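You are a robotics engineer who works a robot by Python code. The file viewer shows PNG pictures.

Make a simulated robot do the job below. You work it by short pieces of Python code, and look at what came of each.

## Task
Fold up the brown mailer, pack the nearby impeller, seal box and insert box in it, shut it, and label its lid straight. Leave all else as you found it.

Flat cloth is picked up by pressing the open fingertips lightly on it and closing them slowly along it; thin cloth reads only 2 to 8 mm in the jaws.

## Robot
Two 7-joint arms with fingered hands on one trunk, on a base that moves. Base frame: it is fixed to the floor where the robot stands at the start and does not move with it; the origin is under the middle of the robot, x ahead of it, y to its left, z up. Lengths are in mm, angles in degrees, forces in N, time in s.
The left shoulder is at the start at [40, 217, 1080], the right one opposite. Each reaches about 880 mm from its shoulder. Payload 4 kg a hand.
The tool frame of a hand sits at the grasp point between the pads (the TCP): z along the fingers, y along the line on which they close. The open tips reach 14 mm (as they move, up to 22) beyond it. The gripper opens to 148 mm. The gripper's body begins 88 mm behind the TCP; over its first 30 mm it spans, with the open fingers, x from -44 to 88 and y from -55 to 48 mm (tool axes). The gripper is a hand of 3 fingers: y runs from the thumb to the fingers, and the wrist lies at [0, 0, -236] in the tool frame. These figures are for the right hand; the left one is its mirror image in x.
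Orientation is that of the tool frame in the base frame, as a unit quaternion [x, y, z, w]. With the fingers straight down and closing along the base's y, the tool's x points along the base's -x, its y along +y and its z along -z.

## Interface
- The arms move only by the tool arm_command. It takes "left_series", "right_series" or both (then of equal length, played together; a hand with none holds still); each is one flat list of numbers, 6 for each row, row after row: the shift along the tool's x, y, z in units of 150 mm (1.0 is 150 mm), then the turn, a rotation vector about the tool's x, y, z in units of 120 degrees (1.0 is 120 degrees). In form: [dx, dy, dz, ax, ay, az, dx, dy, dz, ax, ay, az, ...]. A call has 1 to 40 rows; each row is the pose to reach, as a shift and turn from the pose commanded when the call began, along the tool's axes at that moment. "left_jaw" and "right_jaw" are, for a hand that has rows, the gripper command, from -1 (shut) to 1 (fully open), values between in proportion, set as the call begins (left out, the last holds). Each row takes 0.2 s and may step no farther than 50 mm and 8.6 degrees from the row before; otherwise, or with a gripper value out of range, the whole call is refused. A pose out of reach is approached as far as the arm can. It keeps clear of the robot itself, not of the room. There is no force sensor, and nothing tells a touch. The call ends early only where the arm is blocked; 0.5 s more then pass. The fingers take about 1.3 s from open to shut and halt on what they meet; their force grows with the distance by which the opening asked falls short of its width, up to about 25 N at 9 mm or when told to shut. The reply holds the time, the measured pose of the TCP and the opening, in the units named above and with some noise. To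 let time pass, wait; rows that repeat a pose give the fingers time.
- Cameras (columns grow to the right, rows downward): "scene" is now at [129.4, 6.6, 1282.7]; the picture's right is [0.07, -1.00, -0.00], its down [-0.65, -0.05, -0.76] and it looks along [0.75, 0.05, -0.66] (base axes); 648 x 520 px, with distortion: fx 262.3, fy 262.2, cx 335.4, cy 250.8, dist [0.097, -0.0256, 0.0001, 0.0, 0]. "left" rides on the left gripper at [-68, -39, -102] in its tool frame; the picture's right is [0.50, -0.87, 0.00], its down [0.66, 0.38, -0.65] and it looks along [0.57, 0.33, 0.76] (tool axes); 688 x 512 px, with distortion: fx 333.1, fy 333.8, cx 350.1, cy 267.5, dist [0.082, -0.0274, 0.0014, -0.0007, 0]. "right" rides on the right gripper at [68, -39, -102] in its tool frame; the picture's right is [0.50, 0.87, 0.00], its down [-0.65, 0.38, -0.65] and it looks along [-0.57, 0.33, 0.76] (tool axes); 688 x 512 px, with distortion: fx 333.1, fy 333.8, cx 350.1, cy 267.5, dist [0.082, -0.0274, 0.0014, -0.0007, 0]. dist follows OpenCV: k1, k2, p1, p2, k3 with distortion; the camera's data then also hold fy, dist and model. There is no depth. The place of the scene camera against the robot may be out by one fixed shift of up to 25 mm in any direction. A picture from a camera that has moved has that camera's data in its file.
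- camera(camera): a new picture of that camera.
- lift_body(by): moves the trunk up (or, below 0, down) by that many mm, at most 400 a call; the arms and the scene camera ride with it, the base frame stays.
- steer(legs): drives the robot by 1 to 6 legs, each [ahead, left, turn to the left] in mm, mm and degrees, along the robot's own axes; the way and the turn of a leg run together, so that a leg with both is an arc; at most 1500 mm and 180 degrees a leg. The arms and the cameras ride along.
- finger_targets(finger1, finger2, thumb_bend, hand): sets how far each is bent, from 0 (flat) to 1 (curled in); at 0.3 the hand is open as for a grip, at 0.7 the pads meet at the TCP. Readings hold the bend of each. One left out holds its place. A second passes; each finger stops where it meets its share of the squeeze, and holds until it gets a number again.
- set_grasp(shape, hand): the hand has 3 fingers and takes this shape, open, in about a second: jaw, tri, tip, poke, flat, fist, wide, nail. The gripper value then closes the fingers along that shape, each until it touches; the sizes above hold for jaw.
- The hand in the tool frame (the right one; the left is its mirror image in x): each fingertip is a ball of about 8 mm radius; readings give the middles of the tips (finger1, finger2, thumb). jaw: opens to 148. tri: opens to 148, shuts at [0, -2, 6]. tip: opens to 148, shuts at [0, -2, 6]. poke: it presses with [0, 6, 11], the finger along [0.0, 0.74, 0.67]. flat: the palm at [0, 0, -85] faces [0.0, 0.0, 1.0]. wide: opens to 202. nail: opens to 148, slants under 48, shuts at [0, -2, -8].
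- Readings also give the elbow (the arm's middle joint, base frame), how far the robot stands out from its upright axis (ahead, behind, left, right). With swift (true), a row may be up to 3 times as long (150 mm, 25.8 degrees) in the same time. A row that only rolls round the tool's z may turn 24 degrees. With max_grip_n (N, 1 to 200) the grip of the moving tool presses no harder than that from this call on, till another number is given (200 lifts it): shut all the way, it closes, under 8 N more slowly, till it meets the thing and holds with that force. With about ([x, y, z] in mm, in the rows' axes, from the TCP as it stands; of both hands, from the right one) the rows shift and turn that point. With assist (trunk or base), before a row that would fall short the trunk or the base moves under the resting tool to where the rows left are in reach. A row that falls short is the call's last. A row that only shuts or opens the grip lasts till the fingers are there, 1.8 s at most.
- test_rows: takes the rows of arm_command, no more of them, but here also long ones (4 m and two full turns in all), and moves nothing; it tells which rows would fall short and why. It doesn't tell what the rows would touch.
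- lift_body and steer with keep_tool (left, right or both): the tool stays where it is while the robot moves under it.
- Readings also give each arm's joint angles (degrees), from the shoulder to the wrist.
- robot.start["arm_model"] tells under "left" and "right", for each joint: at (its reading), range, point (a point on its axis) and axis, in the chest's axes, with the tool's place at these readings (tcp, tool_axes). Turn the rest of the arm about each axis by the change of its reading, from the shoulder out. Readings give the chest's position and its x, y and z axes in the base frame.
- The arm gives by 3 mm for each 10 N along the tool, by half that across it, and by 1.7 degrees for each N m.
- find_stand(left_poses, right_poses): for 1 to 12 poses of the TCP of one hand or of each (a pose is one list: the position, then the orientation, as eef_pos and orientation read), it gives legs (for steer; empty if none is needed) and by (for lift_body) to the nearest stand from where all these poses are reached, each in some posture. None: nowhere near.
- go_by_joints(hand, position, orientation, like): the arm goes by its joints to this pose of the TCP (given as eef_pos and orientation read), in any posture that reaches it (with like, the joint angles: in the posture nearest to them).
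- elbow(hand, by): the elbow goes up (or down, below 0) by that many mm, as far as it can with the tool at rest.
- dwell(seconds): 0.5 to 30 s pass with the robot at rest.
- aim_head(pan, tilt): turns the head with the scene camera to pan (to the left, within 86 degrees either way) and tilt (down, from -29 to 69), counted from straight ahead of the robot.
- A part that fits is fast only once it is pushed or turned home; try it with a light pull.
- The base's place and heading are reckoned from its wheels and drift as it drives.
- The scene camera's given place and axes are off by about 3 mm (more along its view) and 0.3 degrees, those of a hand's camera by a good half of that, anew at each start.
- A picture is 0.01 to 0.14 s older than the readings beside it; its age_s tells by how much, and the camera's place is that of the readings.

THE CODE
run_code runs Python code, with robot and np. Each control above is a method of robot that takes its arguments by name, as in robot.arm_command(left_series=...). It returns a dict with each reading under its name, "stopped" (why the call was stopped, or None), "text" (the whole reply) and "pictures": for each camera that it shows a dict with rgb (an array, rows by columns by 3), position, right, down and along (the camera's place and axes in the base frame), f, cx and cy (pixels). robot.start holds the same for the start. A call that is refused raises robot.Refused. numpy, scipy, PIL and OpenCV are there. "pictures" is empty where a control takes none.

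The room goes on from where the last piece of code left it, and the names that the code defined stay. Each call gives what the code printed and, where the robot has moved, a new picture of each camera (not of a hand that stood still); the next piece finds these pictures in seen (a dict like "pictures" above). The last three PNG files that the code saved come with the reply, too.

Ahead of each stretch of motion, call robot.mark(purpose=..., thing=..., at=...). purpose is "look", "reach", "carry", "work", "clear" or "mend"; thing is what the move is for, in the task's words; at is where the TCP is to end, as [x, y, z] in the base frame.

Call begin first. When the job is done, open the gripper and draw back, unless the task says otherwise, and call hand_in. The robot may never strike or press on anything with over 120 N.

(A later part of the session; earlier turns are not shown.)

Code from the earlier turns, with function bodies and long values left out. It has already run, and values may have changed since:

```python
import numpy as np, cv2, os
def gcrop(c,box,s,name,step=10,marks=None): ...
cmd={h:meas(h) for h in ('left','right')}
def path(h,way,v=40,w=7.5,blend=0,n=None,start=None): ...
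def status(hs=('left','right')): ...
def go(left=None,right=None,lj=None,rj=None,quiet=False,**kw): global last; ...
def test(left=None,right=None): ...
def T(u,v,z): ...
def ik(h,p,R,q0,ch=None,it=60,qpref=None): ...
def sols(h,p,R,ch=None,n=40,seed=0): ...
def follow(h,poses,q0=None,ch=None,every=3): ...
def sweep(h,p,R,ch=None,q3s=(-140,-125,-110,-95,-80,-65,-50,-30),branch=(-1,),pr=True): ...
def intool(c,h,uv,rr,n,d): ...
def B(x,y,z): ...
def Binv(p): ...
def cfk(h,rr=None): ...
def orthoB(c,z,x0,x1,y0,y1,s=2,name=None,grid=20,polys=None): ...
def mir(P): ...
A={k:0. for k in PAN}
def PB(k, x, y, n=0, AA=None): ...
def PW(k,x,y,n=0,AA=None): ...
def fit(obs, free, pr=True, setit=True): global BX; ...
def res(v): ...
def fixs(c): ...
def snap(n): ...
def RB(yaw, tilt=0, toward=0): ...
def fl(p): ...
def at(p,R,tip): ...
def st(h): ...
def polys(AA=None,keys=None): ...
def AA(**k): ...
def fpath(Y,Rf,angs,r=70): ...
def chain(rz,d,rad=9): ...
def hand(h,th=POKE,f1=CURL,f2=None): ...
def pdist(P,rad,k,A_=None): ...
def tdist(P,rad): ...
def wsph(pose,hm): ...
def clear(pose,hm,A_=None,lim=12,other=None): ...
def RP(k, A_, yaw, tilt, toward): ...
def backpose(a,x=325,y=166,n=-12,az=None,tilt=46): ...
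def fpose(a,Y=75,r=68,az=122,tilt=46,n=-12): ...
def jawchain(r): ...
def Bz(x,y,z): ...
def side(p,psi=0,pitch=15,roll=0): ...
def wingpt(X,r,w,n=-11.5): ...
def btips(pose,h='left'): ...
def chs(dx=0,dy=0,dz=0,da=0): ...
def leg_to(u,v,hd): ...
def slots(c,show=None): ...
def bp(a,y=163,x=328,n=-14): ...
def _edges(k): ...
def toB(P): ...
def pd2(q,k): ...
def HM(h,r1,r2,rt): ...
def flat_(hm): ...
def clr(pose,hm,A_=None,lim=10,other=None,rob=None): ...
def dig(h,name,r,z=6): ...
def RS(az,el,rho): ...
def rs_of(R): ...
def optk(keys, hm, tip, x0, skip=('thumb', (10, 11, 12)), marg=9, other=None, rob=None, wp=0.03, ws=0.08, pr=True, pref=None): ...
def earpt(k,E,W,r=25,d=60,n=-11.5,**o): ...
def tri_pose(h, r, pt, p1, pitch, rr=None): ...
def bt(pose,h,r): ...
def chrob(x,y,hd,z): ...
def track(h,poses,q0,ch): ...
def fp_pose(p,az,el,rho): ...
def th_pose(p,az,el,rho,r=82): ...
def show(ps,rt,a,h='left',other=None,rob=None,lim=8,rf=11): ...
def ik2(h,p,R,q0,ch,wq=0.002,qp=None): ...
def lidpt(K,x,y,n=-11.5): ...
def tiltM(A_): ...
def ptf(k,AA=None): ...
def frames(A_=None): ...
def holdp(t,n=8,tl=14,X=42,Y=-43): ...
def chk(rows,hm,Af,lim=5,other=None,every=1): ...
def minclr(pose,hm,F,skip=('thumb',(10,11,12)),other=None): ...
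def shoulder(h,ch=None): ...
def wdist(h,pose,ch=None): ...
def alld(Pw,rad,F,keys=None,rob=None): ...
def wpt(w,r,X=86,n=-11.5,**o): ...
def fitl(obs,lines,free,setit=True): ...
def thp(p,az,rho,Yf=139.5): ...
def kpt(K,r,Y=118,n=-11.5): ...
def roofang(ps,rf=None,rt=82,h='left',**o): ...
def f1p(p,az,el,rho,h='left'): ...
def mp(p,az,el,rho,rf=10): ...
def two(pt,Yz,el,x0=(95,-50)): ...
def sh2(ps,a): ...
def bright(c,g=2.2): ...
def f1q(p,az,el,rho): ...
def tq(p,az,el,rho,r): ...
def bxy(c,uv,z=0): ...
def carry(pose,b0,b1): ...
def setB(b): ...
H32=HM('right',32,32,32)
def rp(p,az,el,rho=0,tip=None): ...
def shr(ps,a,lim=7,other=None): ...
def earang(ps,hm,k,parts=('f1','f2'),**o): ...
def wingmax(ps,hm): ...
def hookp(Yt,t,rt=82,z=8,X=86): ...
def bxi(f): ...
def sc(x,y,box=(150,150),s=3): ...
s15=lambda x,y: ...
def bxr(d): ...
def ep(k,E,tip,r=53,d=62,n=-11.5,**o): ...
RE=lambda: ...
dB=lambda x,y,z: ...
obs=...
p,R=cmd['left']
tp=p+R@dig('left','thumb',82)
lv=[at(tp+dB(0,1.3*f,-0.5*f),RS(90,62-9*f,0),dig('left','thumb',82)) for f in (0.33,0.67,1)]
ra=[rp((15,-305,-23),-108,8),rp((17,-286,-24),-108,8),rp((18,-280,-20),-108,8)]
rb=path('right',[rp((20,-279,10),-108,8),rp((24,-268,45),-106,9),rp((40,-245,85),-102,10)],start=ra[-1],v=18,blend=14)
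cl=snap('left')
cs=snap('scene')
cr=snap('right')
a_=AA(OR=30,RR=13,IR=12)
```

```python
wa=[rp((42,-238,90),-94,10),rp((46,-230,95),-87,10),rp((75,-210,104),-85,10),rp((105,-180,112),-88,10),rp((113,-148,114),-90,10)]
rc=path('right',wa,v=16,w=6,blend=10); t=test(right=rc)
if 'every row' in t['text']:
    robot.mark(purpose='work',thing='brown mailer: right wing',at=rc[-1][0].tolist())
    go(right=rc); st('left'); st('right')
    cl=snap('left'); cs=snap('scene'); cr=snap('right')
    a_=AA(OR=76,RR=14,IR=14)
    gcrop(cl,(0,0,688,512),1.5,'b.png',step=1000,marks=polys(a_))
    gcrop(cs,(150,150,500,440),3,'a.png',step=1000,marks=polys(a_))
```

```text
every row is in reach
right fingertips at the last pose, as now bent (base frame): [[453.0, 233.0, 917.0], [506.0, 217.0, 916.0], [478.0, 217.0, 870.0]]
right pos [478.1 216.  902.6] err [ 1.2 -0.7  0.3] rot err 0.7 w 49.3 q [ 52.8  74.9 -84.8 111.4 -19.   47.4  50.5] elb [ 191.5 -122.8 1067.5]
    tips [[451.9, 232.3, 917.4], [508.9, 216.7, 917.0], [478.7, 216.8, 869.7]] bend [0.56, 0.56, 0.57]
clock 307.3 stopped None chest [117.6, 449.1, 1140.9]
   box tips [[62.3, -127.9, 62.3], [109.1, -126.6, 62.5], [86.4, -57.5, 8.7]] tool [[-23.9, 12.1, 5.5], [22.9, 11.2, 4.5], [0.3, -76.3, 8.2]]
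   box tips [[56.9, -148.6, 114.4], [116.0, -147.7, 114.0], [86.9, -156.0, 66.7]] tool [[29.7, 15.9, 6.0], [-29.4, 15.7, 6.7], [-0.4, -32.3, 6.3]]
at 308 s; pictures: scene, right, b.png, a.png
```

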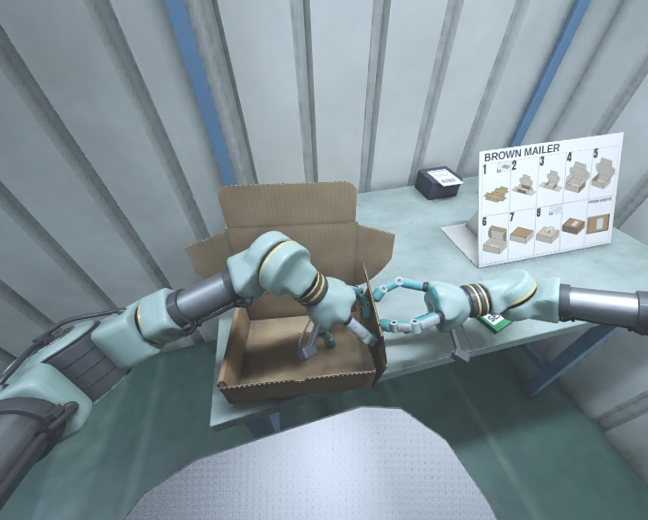

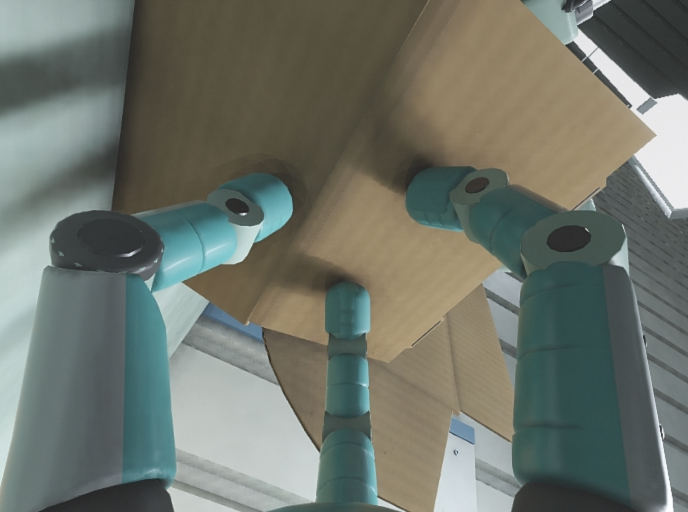

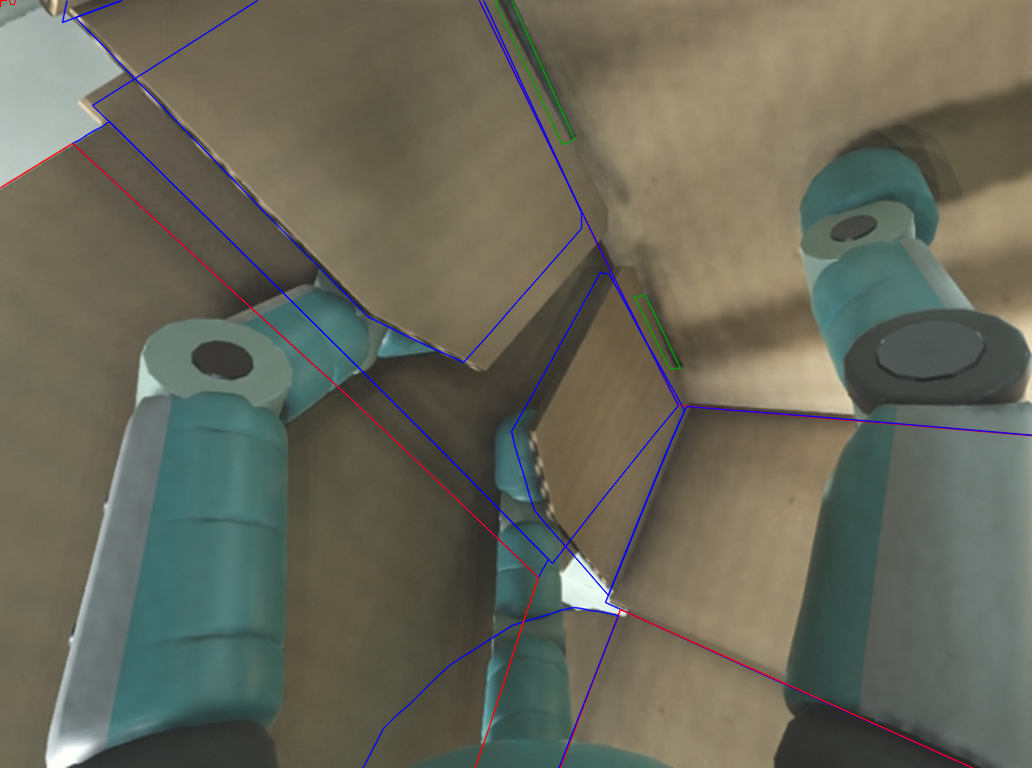

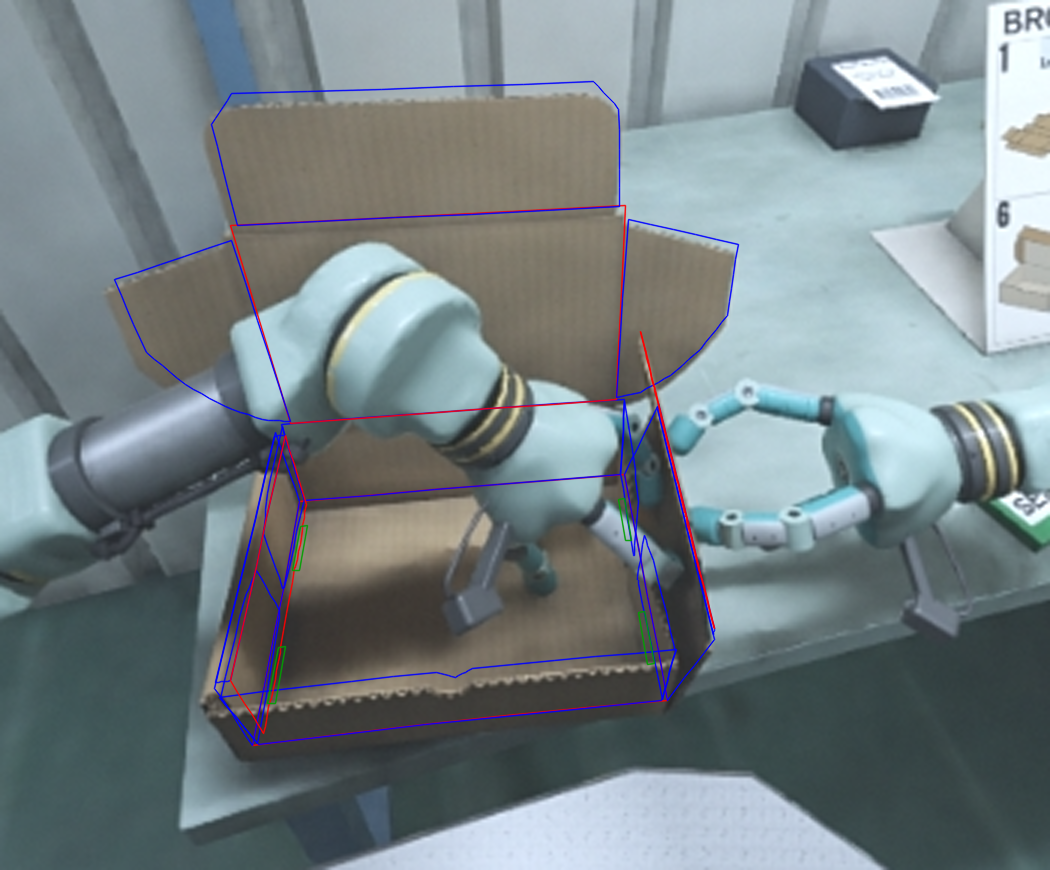

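```python
p,R=cmd['left']; tp=p+R@dig('left','thumb',77)
lv=[cmd['left']]*2+[at(tp+dB(0,-1.6*f,0.5*f),RS(90,53+12*f,0),dig('left','thumb',77)) for f in (0.25,0.5,0.75,1)]
re=path('right',[rp((113,-180,110),-90,10),rp((113,-213,102),-90,10)],v=18)
p2,R2=lv[-1]
l2=[(p2+dB(0,-1,12),R2),(p2+dB(0,0,34),R2),(p2+dB(0,6,56),R2)]
STAND=at(Bz(86,38,3.5),RS(90,90,0),[0,0,6])
hs=lambda z,Y=38,el=90:at(Bz(86,Y,z),RS(90,el,0),[0,0,6])
l3=path('left',[hs(100,-45,72),hs(60,25,87),hs(22)],start=l2[-1],v=32,blend=30)+[hs(13),hs(7),STAND]
a_=AA(OR=47,RR=8,IR=8,FR=83,KR=83)
chk(lv[2:]+l2,HM('left',26,26,77),a_,lim=5); print('--'); chk(l3[:2],HM('left',30,30,60),a_,lim=8); chk(l3[2:-2],HM('left',42,42,42),a_,lim=8)
t=test(left=lv+l2+l3,right=re); print(len(re),len(l3))
```

```text
0 thumb12-base -1, thumb12-table 2, f111-FR -9, f211-KR -8
  1 thumb12-base -1, thumb12-table 2, f18-FR -9, f28-KR -9
  2 thumb12-base -1, thumb12-table 2, f17-FR -9, f27-KR -9
  3 thumb12-base -0, thumb12-table 3, f17-FR -5, f26-KR -6
  4 f18-FR -3, f28-KR -4
  5 f112-FR -0, f212-KR -1
--
  4 thumb4-IL 8
  5 thumb12-base 5, thumb12-table 8, f112-base 5, f112-table 8, f212-base 5, f212-table 8
every row is in reach
left fingertips at the last pose, as now bent (base frame): [[504.0, 396.0, 806.0], [550.0, 384.0, 806.0], [552.0, 478.0, 801.0]]
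right fingertips at the last pose, as now bent (base frame): [[434.0, 170.0, 905.0], [489.0, 155.0, 905.0], [460.0, 155.0, 857.0]]
4 10
at 308 s; pictures: scene
```

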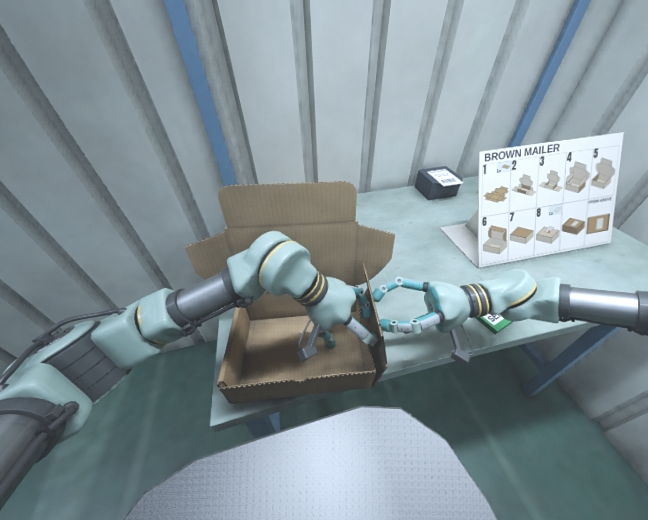

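```python
p,R=cmd['left']
l2=[(p,R)]*3+[(p+dB(0,0,10),R),(p+dB(0,2,30),R)]
l3=path('left',[hs(92,-50,66),hs(60,25,86),hs(22)],start=l2[-1],v=32,blend=30)+[hs(13),hs(7),STAND]
chk(l2[3:],HM('left',82,82,78),a_,lim=7); print('--'); chk(l3[:2],HM('left',65,65,65),a_,lim=8); chk(l3[1:-3],HM('left',42,42,42),a_,lim=8)
last=robot.dwell(seconds=4)
robot.mark(purpose='work',thing='brown mailer: right wing',at=re[-1][0].tolist())
go(right=re,quiet=True)
robot.mark(purpose='clear',thing='brown mailer: right ears',at=l2[-1][0].tolist())
go(left=l2,lj=1); st('left'); st('right')
cl=snap('left'); cs=snap('scene')
gcrop(cl,(0,0,688,512),1.5,'b.png',step=1000,marks=polys(a_))
gcrop(cs,(150,150,500,440),3,'a.png',step=1000,marks=polys(a_))
```

```text
--
  4 thumb4-IL 8
left pos [487.3 256.9 885.9] err [-2.  -0.  -5.2] rot err 0.5 w 147.2 q [  63.9    9.7  -69.4  106.1 -130.9   89.4  141.8] elb [513.  658.5 989.3]
    tips [[408.0, 241.5, 906.8], [545.8, 201.8, 906.7], [506.0, 318.5, 832.2]] bend [0.29, 0.29, 0.3]
clock 314.6 stopped None chest [118.9, 448.8, 1140.7]
   box tips [[12.2, -152.0, 103.8], [155.6, -151.8, 103.7], [84.9, -50.8, 29.2]] tool [[-71.8, 42.1, 5.3], [71.6, 41.8, 4.9], [0.8, -83.7, 4.9]]
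   box tips [[58.7, -213.5, 101.1], [114.7, -213.1, 100.5], [87.1, -221.2, 53.5]] tool [[28.1, 15.9, 6.1], [-27.9, 15.4, 6.5], [-0.4, -32.3, 6.3]]
at 315 s; pictures: scene, right, left, b.png, a.png
```

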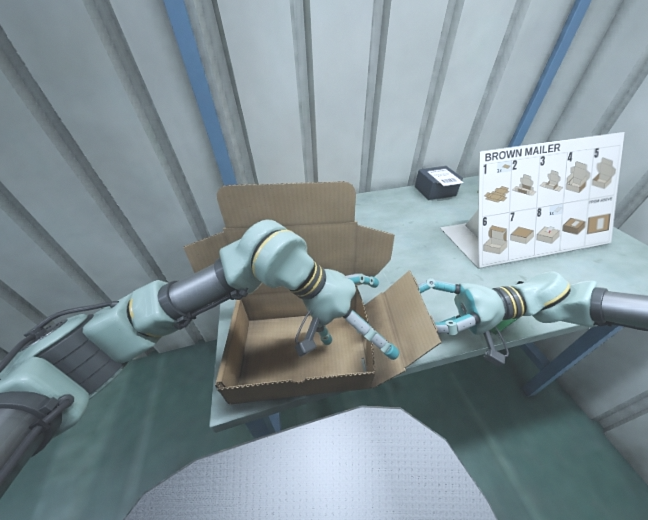

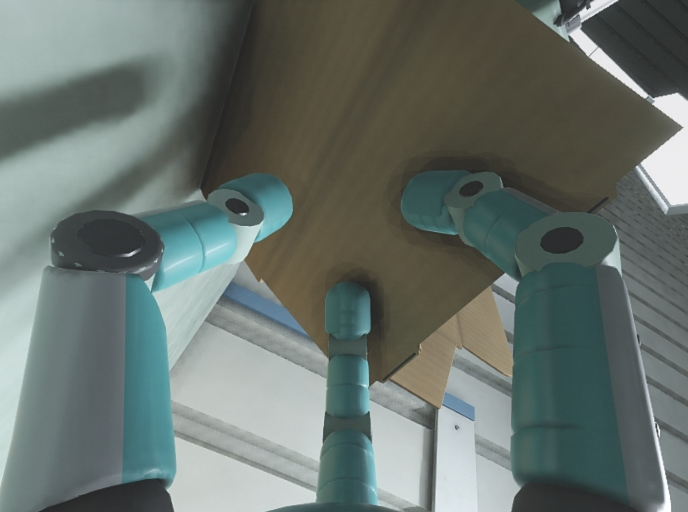

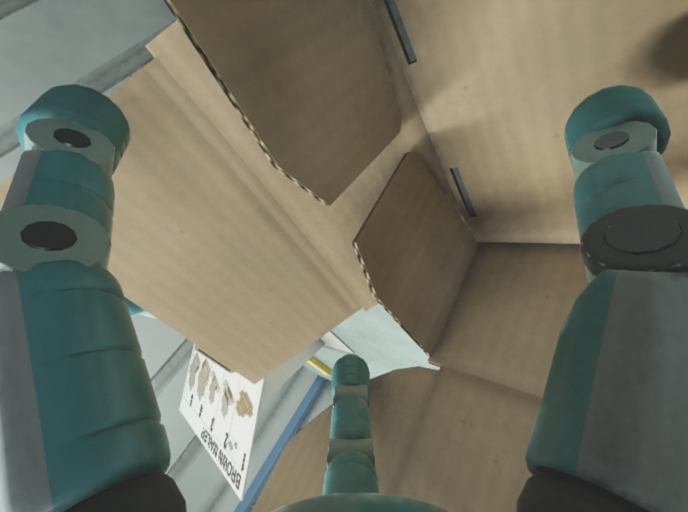

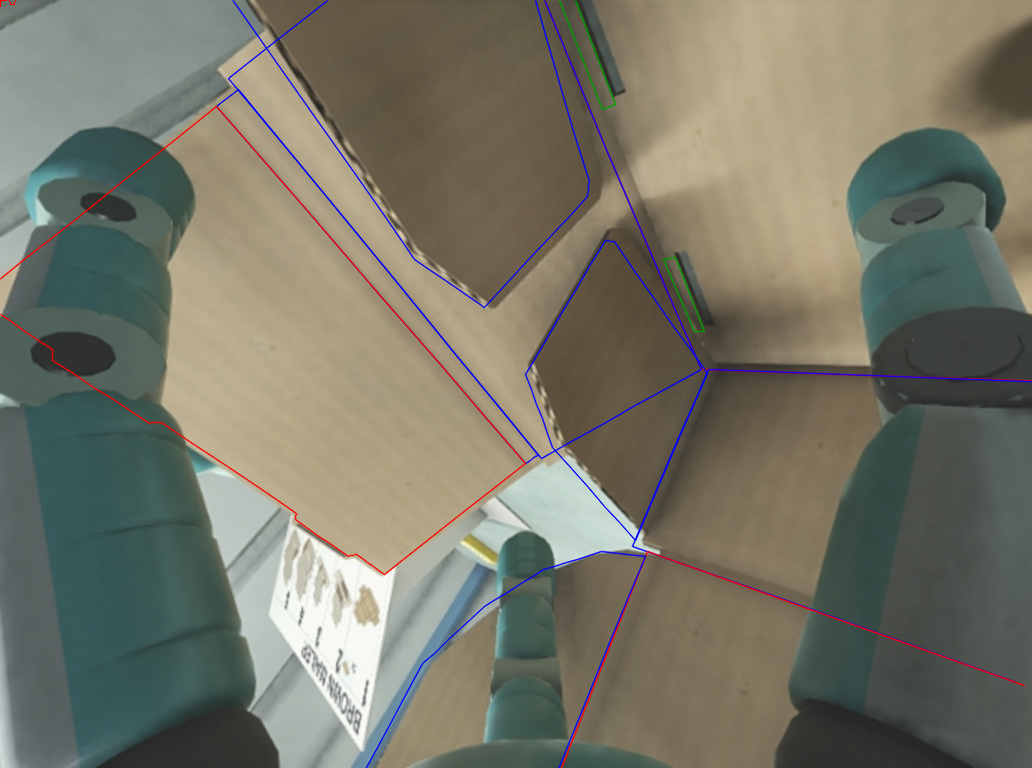

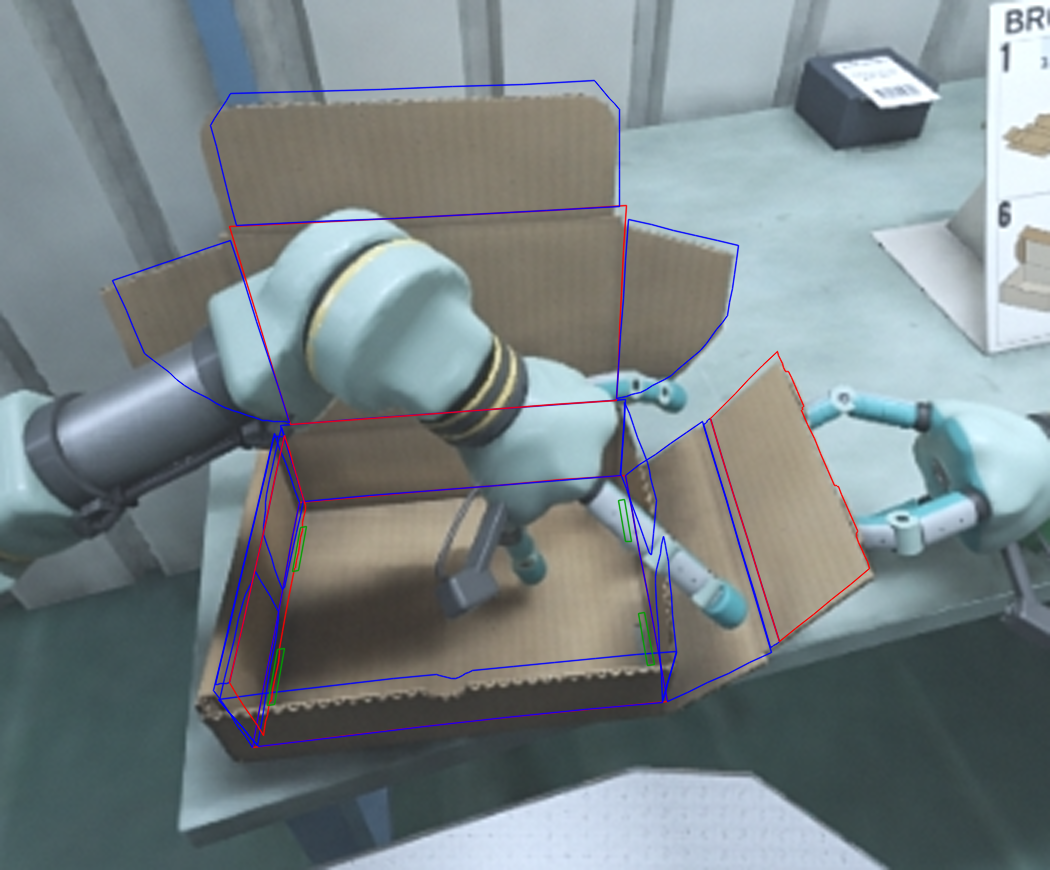

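```python
l3[-1]=hs(4.5)
robot.mark(purpose='reach',thing='brown mailer: base',at=l3[-1][0].tolist())
go(left=l3,lj=-0.08); st('left')
cl=snap('left'); gcrop(cl,(0,0,688,512),1.5,'b.png',step=1000,marks=polys(a_))
def tk(Y,z,el,r=40,X=86,az=-90): return at(Bz(X,Y,z),RS(az,el,0),dig('right','thumb',r))
KS=[tk(-185,50,10),tk(-156,55,10),tk(-141,58,14),tk(-140,62,30),tk(-140,64,48),tk(-140,60,62),tk(-140,50,76),tk(-140,30,86)]
OTH=(cmd['left'],HM('left',42,42,42))
for ps in KS:
    ph=roofang(ps,40,40,'right',OR=90); ph=ph or 0
    show(ps,40,AA(OR=90,RR=ph/2,IR=ph/2,FR=90,KR=90),'right',rf=40,other=OTH); print('     phi',ph)
rr=path('right',KS,v=16,w=6); t=test(right=rr); print(len(rr)); q=follow('right',rr)
```

```text
left pos [531.3 404.4 817.9] err [-0.4  0.9  4.4] rot err 0.3 w 64.6 q [  78.3   14.3  -91.6  105.5 -136.9  107.9  137.6] elb [ 537.8  681.6 1067.4]
    tips [[494.2, 395.5, 811.6], [558.8, 376.9, 812.7], [542.2, 443.5, 812.1]] bend [0.54, 0.54, 0.52]
clock 317.0 stopped None chest [118.4, 448.9, 1139.9]
   box tips [[52.1, 19.9, 8.6], [119.4, 20.0, 9.7], [85.0, 79.4, 9.1]] tool [[-33.3, 18.7, 6.2], [34.0, 18.9, 5.1], [-0.2, -40.6, 6.0]]
[-90.  10.  -0.] f1 [51, -175, 109] f2 [121, -175, 109] th [86, -185, 50] | 
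     phi 0
[-90.  10.  -0.] f1 [51, -146, 114] f2 [121, -146, 114] th [86, -156, 55] | f112-IR 6, f212-IR 6
     phi 0
[-90.  14.   0.] f1 [51, -126, 116] f2 [121, -126, 116] th [86, -141, 58] | thumb12-OR 2, f112-IR 0, f212-IR 0
     phi 26.0
[-90.  30.  -0.] f1 [51, -110, 114] f2 [121, -110, 114] th [86, -140, 62] | thumb12-OR 1, f112-IR 0, f212-IR 0
     phi 54.0
[-90.  48.   0.] f1 [51, -95, 104] f2 [121, -95, 104] th [86, -140, 64] | thumb12-OR 1, f112-IR 0, f212-IR 0
     phi 81.0
[-90.  62.   0.] f1 [51, -87, 88] f2 [121, -87, 88] th [86, -140, 60] | thumb12-OR 1, f112-IR 0, f212-IR 0
     phi 107.0
[-90.  76.   0.] f1 [51, -82, 65] f2 [121, -82, 65] th [86, -140, 50] | thumb12-OR 1, f112-IR 0, f212-IR 0
     phi 133.0
[-90.  86.   0.] f1 [51, -80, 34] f2 [121, -80, 34] th [86, -140, 30] | thumb12-FR 7, thumb12-KR 7, thumb12-OR 1, f112-IR 0, f212-IR 0
     phi 151.0
every row is in reach
right fingertips at the last pose, as now bent (base frame): [[472.0, 294.0, 837.0], [525.0, 279.0, 837.0], [485.0, 240.0, 834.0]]
18
0 [463.4 168.9 891.6] q [ 50.  78. -84. 105. -21.  58.  44.] e 0 0 elb [ 171. -128. 1076.] wr [399. -54. 933.]
3 [476.6 212.8 897.5] q [ 52.  75. -84. 110. -20.  48.  51.] e 0 0 elb [ 190. -123. 1066.] wr [412. -10. 938.]
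6 [484.8 241.3 902. ] q [ 69.  73. -95. 119. -40.  34.  83.] e 0 0 elb [ 213. -122. 1090.] wr [424.  32. 992.]
9 [488.  252.4 900.2] q [  94.   68. -114.  126.  -75.   34.  126.] e 0 0 elb [ 255. -114. 1139.] wr [ 438.   79. 1051.]
12 [490.6 261.5 890.9] q [ 106.   56. -122.  128.  -97.   44.  153.] e 0 0 elb [ 314.  -82. 1187.] wr [ 455.  139. 1089.]
15 [492.5 267.9 870.5] q [ 110.   42. -126.  127. -106.   56.  166.] e 0 0 elb [ 380.  -24. 1223.] wr [ 475.  207. 1098.]
17 [493.2 270.4 841.8] q [ 109.   31. -129.  123. -109.   62.  171.] e 0 0 elb [ 422.   29. 1228.] wr [ 489.  255. 1077.]
at 317 s; pictures: scene, left, b.png
```

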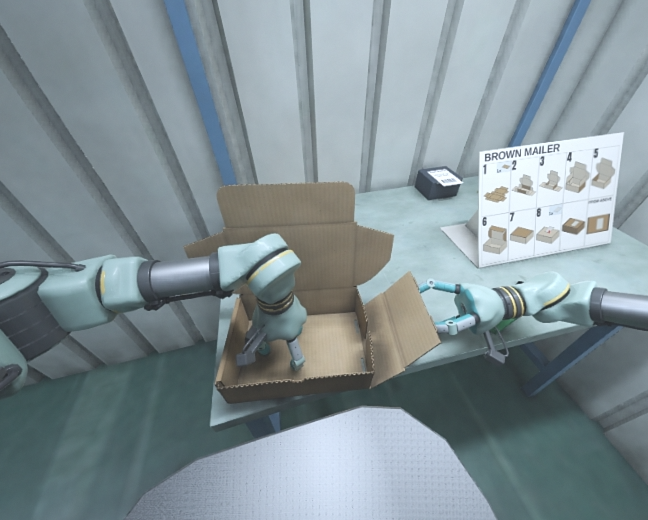

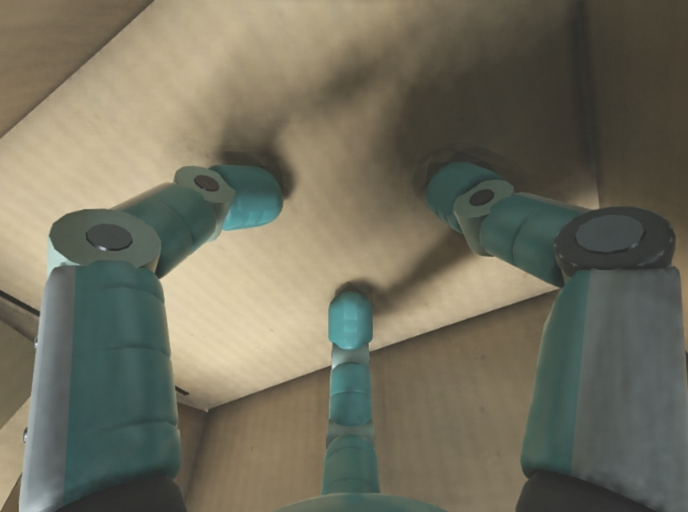

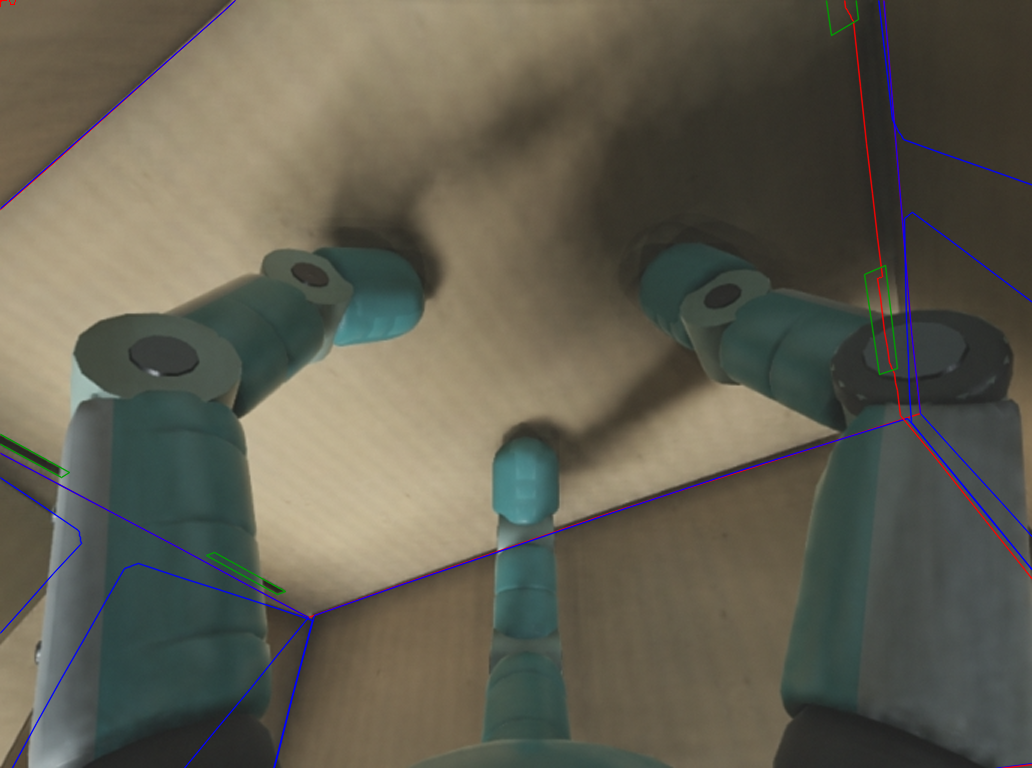

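```python
r1=path('right',KS[:6],v=16,w=6)
robot.mark(purpose='work',thing='brown mailer: right inner wall',at=r1[-1][0].tolist())
go(right=r1,rj=-0.1); st('right'); st('left')
cl=snap('left'); cs=snap('scene'); cr=snap('right')
a_=AA(OR=90,RR=53,IR=53,FR=90,KR=90)
gcrop(cr,(0,0,688,512),1.5,'b.png',step=1000,marks=polys(a_))
gcrop(cs,(150,150,500,440),3,'a.png',step=1000,marks=polys(a_))
```

```text
right pos [493.4 262.8 889.9] err [ 2.1 -0.9  2.8] rot err 0.6 w 66.7 q [ 107.5   53.5 -122.2  129.3 -101.2   48.2  157.5] elb [ 329.7  -72.1 1199. ]
    tips [[464.4, 293.1, 895.4], [534.0, 274.3, 895.4], [484.8, 231.3, 865.6]] bend [0.51, 0.52, 0.52]
clock 320.4 stopped None chest [119.2, 449.8, 1140.4]
   box tips [[52.0, -86.7, 92.4], [124.1, -85.5, 92.4], [88.7, -140.4, 62.6]] tool [[36.2, 21.3, 5.2], [-35.9, 22.1, 5.8], [-0.3, -40.3, 5.8]]
   box tips [[56.1, 20.4, 8.6], [115.0, 20.1, 9.1], [85.3, 75.1, 7.9]] tool [[-29.4, 16.8, 4.2], [29.5, 17.2, 3.8], [-0.1, -37.9, 5.1]]
at 320 s; pictures: scene, right, left, b.png, a.png
```

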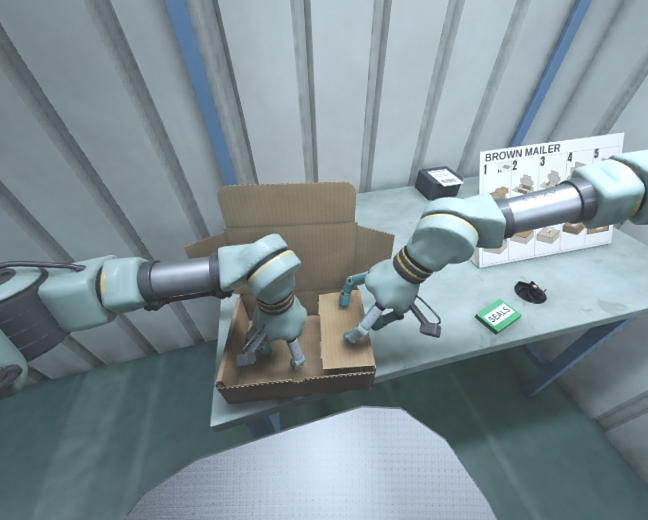

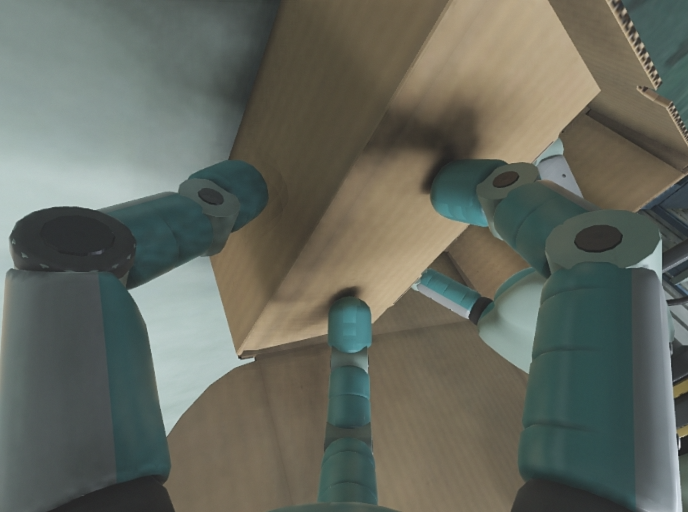

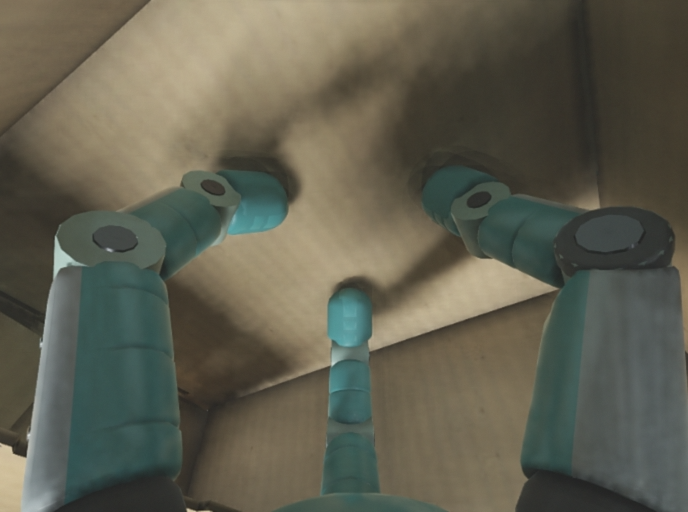

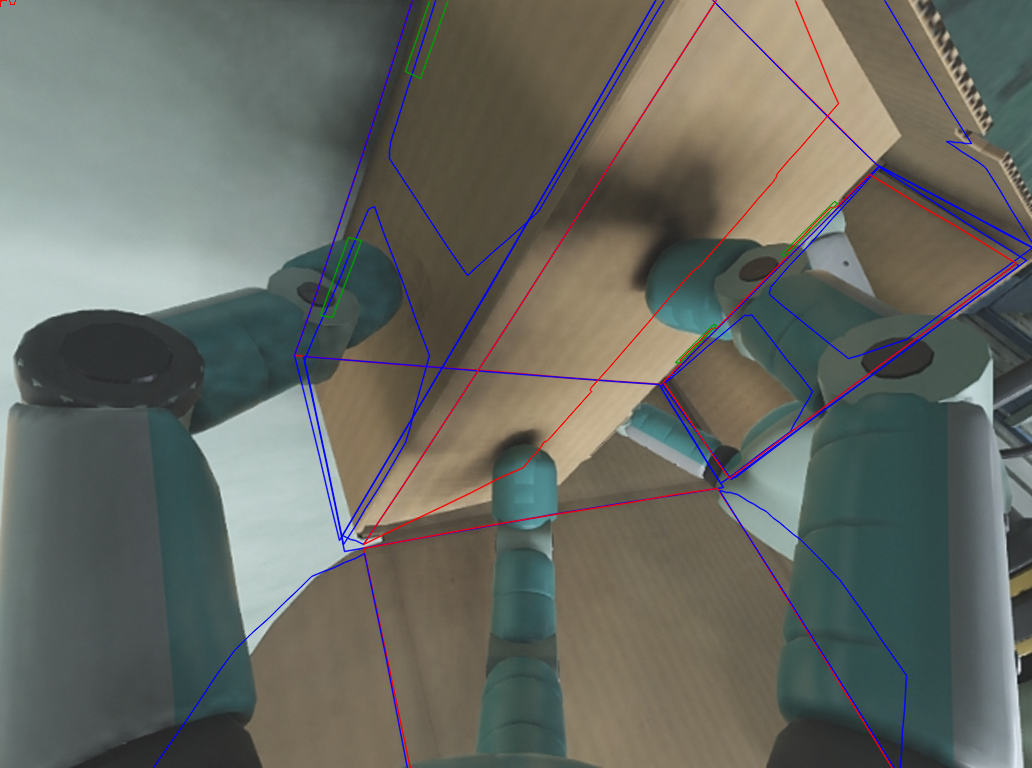

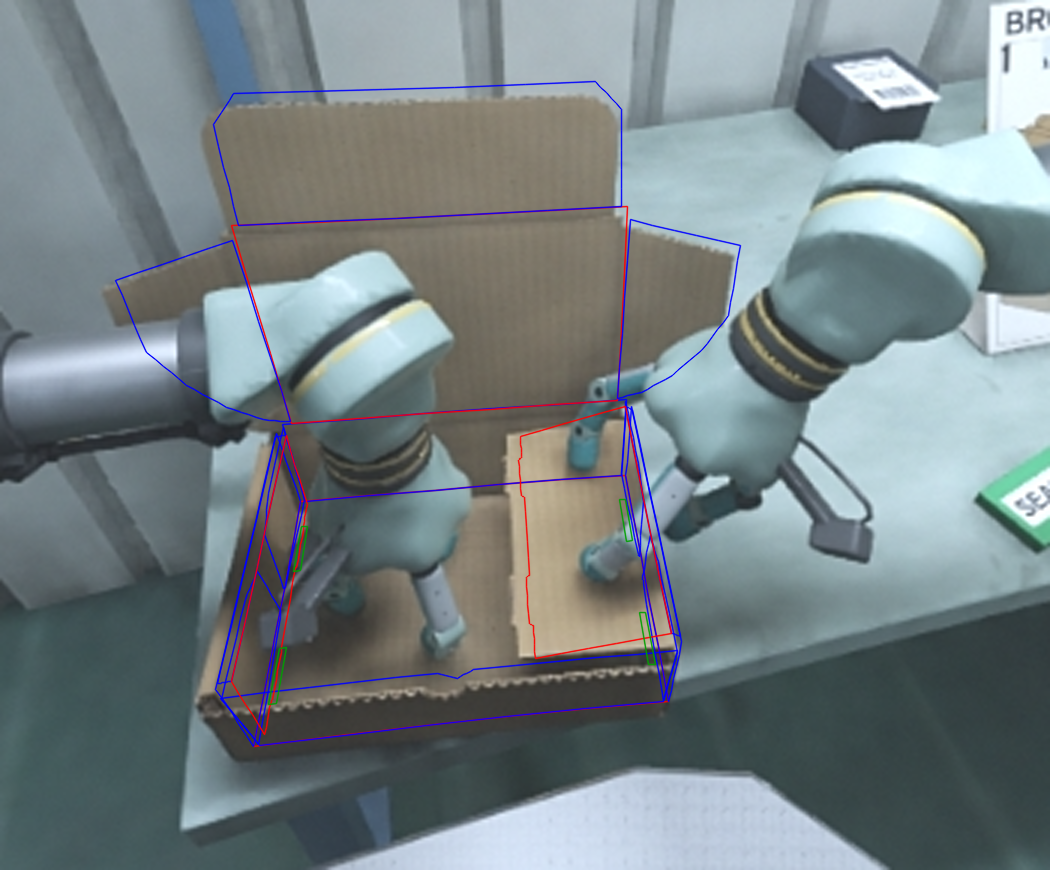

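```python
K2=[tk(-140,63,73,33),tk(-141.5,50,81,33),tk(-142,30,87,33)]
for ps in K2:
    ph=roofang(ps,33,33,'right',OR=90) or 0
    show(ps,33,AA(OR=90,RR=ph/2,IR=ph/2,FR=90,KR=90),'right',rf=33,other=OTH); print('     phi',ph)
r2=path('right',K2,v=12,w=6); t=test(right=r2)
if 'every row' in t['text']:
    robot.mark(purpose='work',thing='brown mailer: right inner wall',at=r2[-1][0].tolist())
    go(right=r2,rj=-0.32); st('right'); st('left')
    cl=snap('left'); cs=snap('scene'); cr=snap('right')
    a_=AA(OR=90,RR=80,IR=80,FR=90,KR=90)
    gcrop(cl,(0,200,344,512),3,'b.png',step=1000,marks=polys(a_,keys=['base','IR']))
    gcrop(cs,(150,150,500,440),3,'a.png',step=1000,marks=polys(a_))
```

```text
[-90.  73.   0.] f1 [57, -93, 77] f2 [115, -93, 77] th [86, -140, 63] | thumb12-OR 1, f112-IR 0, f212-IR 0
     phi 128.0
[-90.  81.  -0.] f1 [57, -93, 58] f2 [115, -93, 58] th [86, -141, 50] | thumb12-OR 2, f112-IR 0, f212-IR 0
     phi 150.0
[-90.  87.  -0.] f1 [57, -93, 33] f2 [115, -93, 33] th [86, -142, 30] | thumb12-OR 3, f112-IR 0, f212-IR 0
     phi 162.0
every row is in reach
right fingertips at the last pose, as now bent (base frame): [[463.0, 293.0, 836.0], [532.0, 273.0, 836.0], [480.0, 223.0, 832.0]]
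right pos [491.8 262.7 842.6] err [1.  0.8 1.9] rot err 0.4 w 50.6 q [ 101.1   36.7 -117.7  125.1 -116.9   76.1  165.9] elb [ 414.8    1.7 1187.8]
    tips [[468.1, 288.6, 836.3], [526.2, 272.0, 836.7], [481.5, 230.3, 834.7]] bend [0.55, 0.55, 0.56]
clock 322.2 stopped None chest [118.6, 450.9, 1141.9]
   box tips [[56.8, -90.0, 33.3], [117.2, -89.8, 33.7], [85.8, -142.3, 31.7]] tool [[30.0, 17.9, 7.3], [-30.4, 18.2, 7.0], [0.9, -34.4, 5.9]]
   box tips [[56.1, 20.2, 9.4], [115.6, 20.1, 7.9], [85.2, 76.7, 7.7]] tool [[-29.4, 17.3, 3.5], [30.1, 17.5, 5.2], [-0.1, -39.2, 5.3]]
at 322 s; pictures: scene, right, b.png, a.png
```

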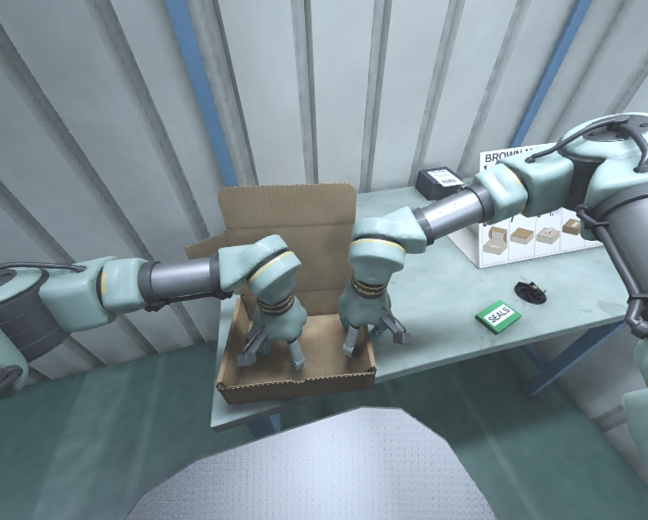

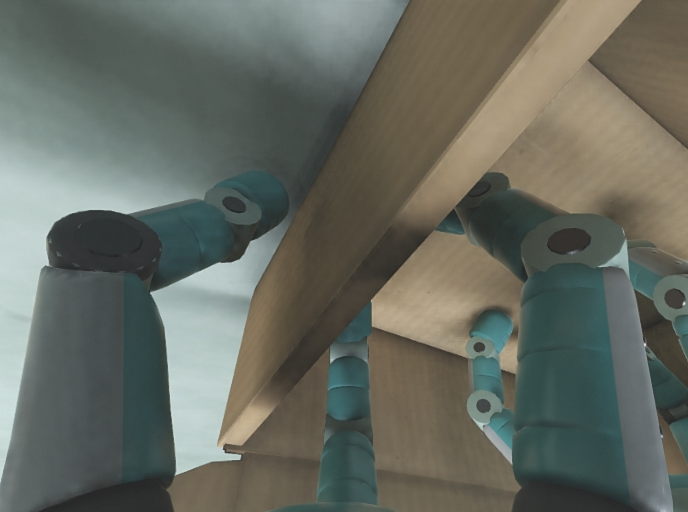

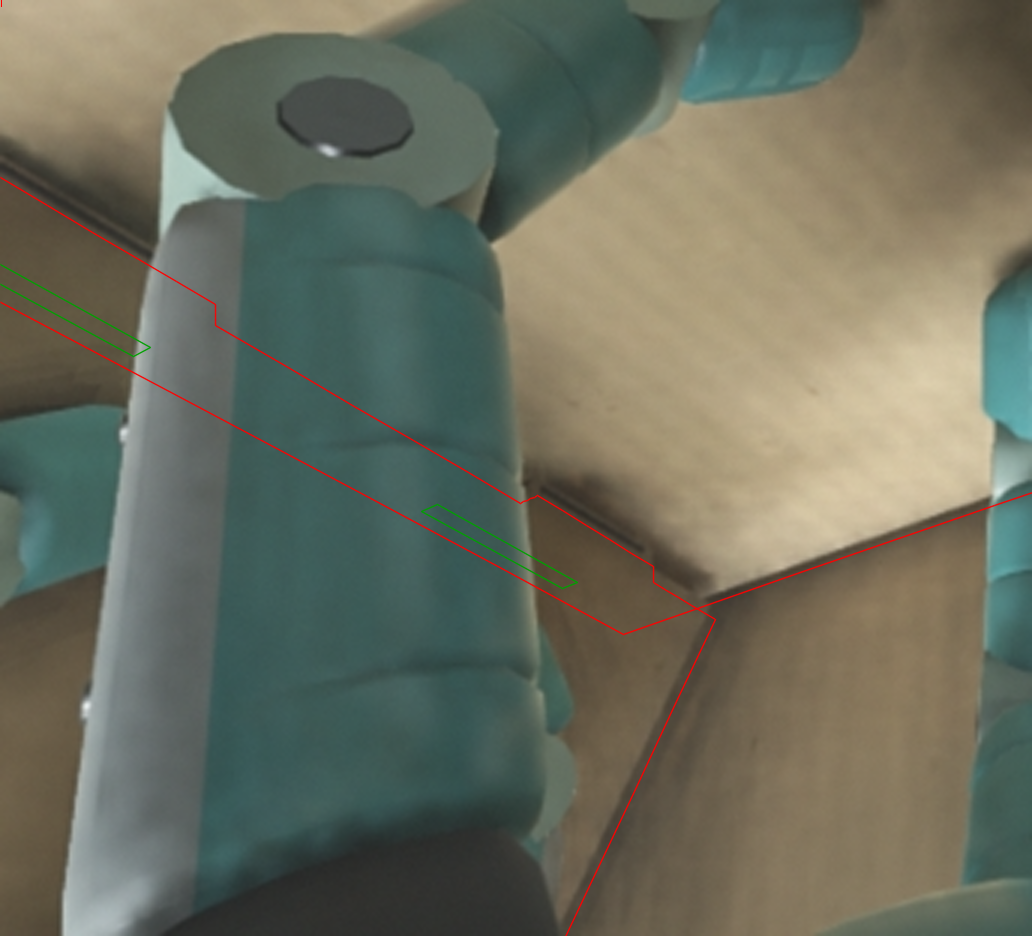

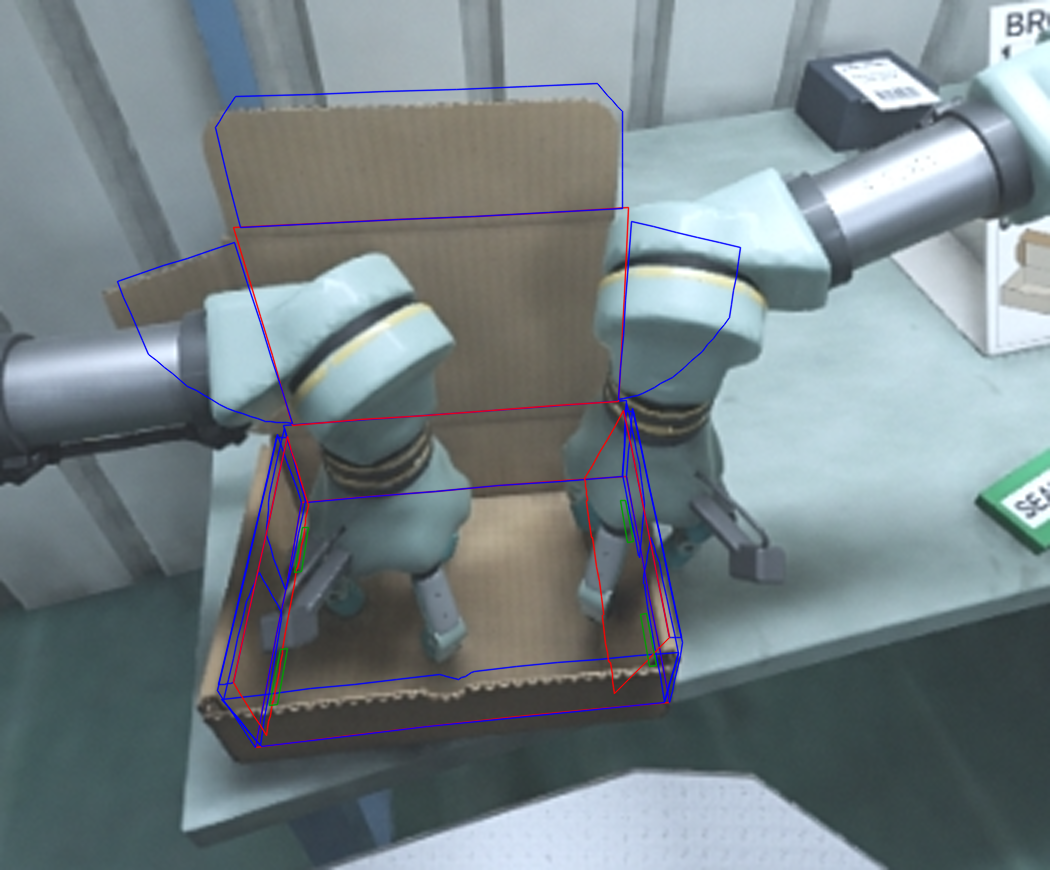

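```python
def tq_(Y,z,el=89): return at(Bz(86,Y,z),RS(-90,el,0),[0,0,6])
r3=[tq_(-109.5,22,88),tq_(-110,14),tq_(-113,12.5)]
r4=[tq_(-117,12.5),tq_(-121,13),tq_(-122,13),tq_(-122,13),tq_(-122,13)]
robot.mark(purpose='work',thing='brown mailer: right inner wall',at=r4[-1][0].tolist())
go(right=r3,quiet=True); st('right')
go(right=r4,rj=-1); st('right'); st('left')
cl=snap('left'); cs=snap('scene'); cr=snap('right')
A.update(OR=90,RR=88,IR=93,FR=90,KR=90)
gcrop(cl,(0,200,344,512),3,'b.png',step=1000,marks=polys(keys=['base','IR']))
gcrop(cs,(150,150,500,440),3,'a.png',step=1000,marks=polys())
```

```text
box tips [[56.4, -90.8, 14.5], [117.1, -90.5, 15.6], [86.5, -142.0, 13.8]] tool [[29.5, 18.8, 6.3], [-31.2, 18.8, 5.3], [-0.4, -32.6, 5.8]]
right pos [489.8 252.5 823.9] err [2.6 2.8 1.9] rot err 0.7 w 35.0 q [  97.1   37.2 -116.9  124.3 -121.5   78.8  164.6] elb [ 411.6   -1.3 1167.2]
    tips [[467.2, 279.6, 817.8], [521.9, 264.6, 817.8], [483.6, 233.7, 816.7]] bend [0.55, 0.56, 0.64]
clock 325.0 stopped None chest [117.9, 451.0, 1143.8]
   box tips [[58.4, -98.9, 14.8], [115.2, -98.2, 14.8], [87.0, -138.5, 13.7]] tool [[29.2, 19.8, 6.4], [-27.6, 20.2, 6.8], [0.9, -20.0, 6.7]]
   box tips [[54.4, 17.6, 9.5], [117.9, 15.7, 9.1], [85.6, 76.5, 9.8]] tool [[-31.0, 19.3, 4.9], [32.5, 21.2, 5.5], [0.2, -39.6, 4.5]]
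at 325 s; pictures: scene, right, b.png, a.png
```

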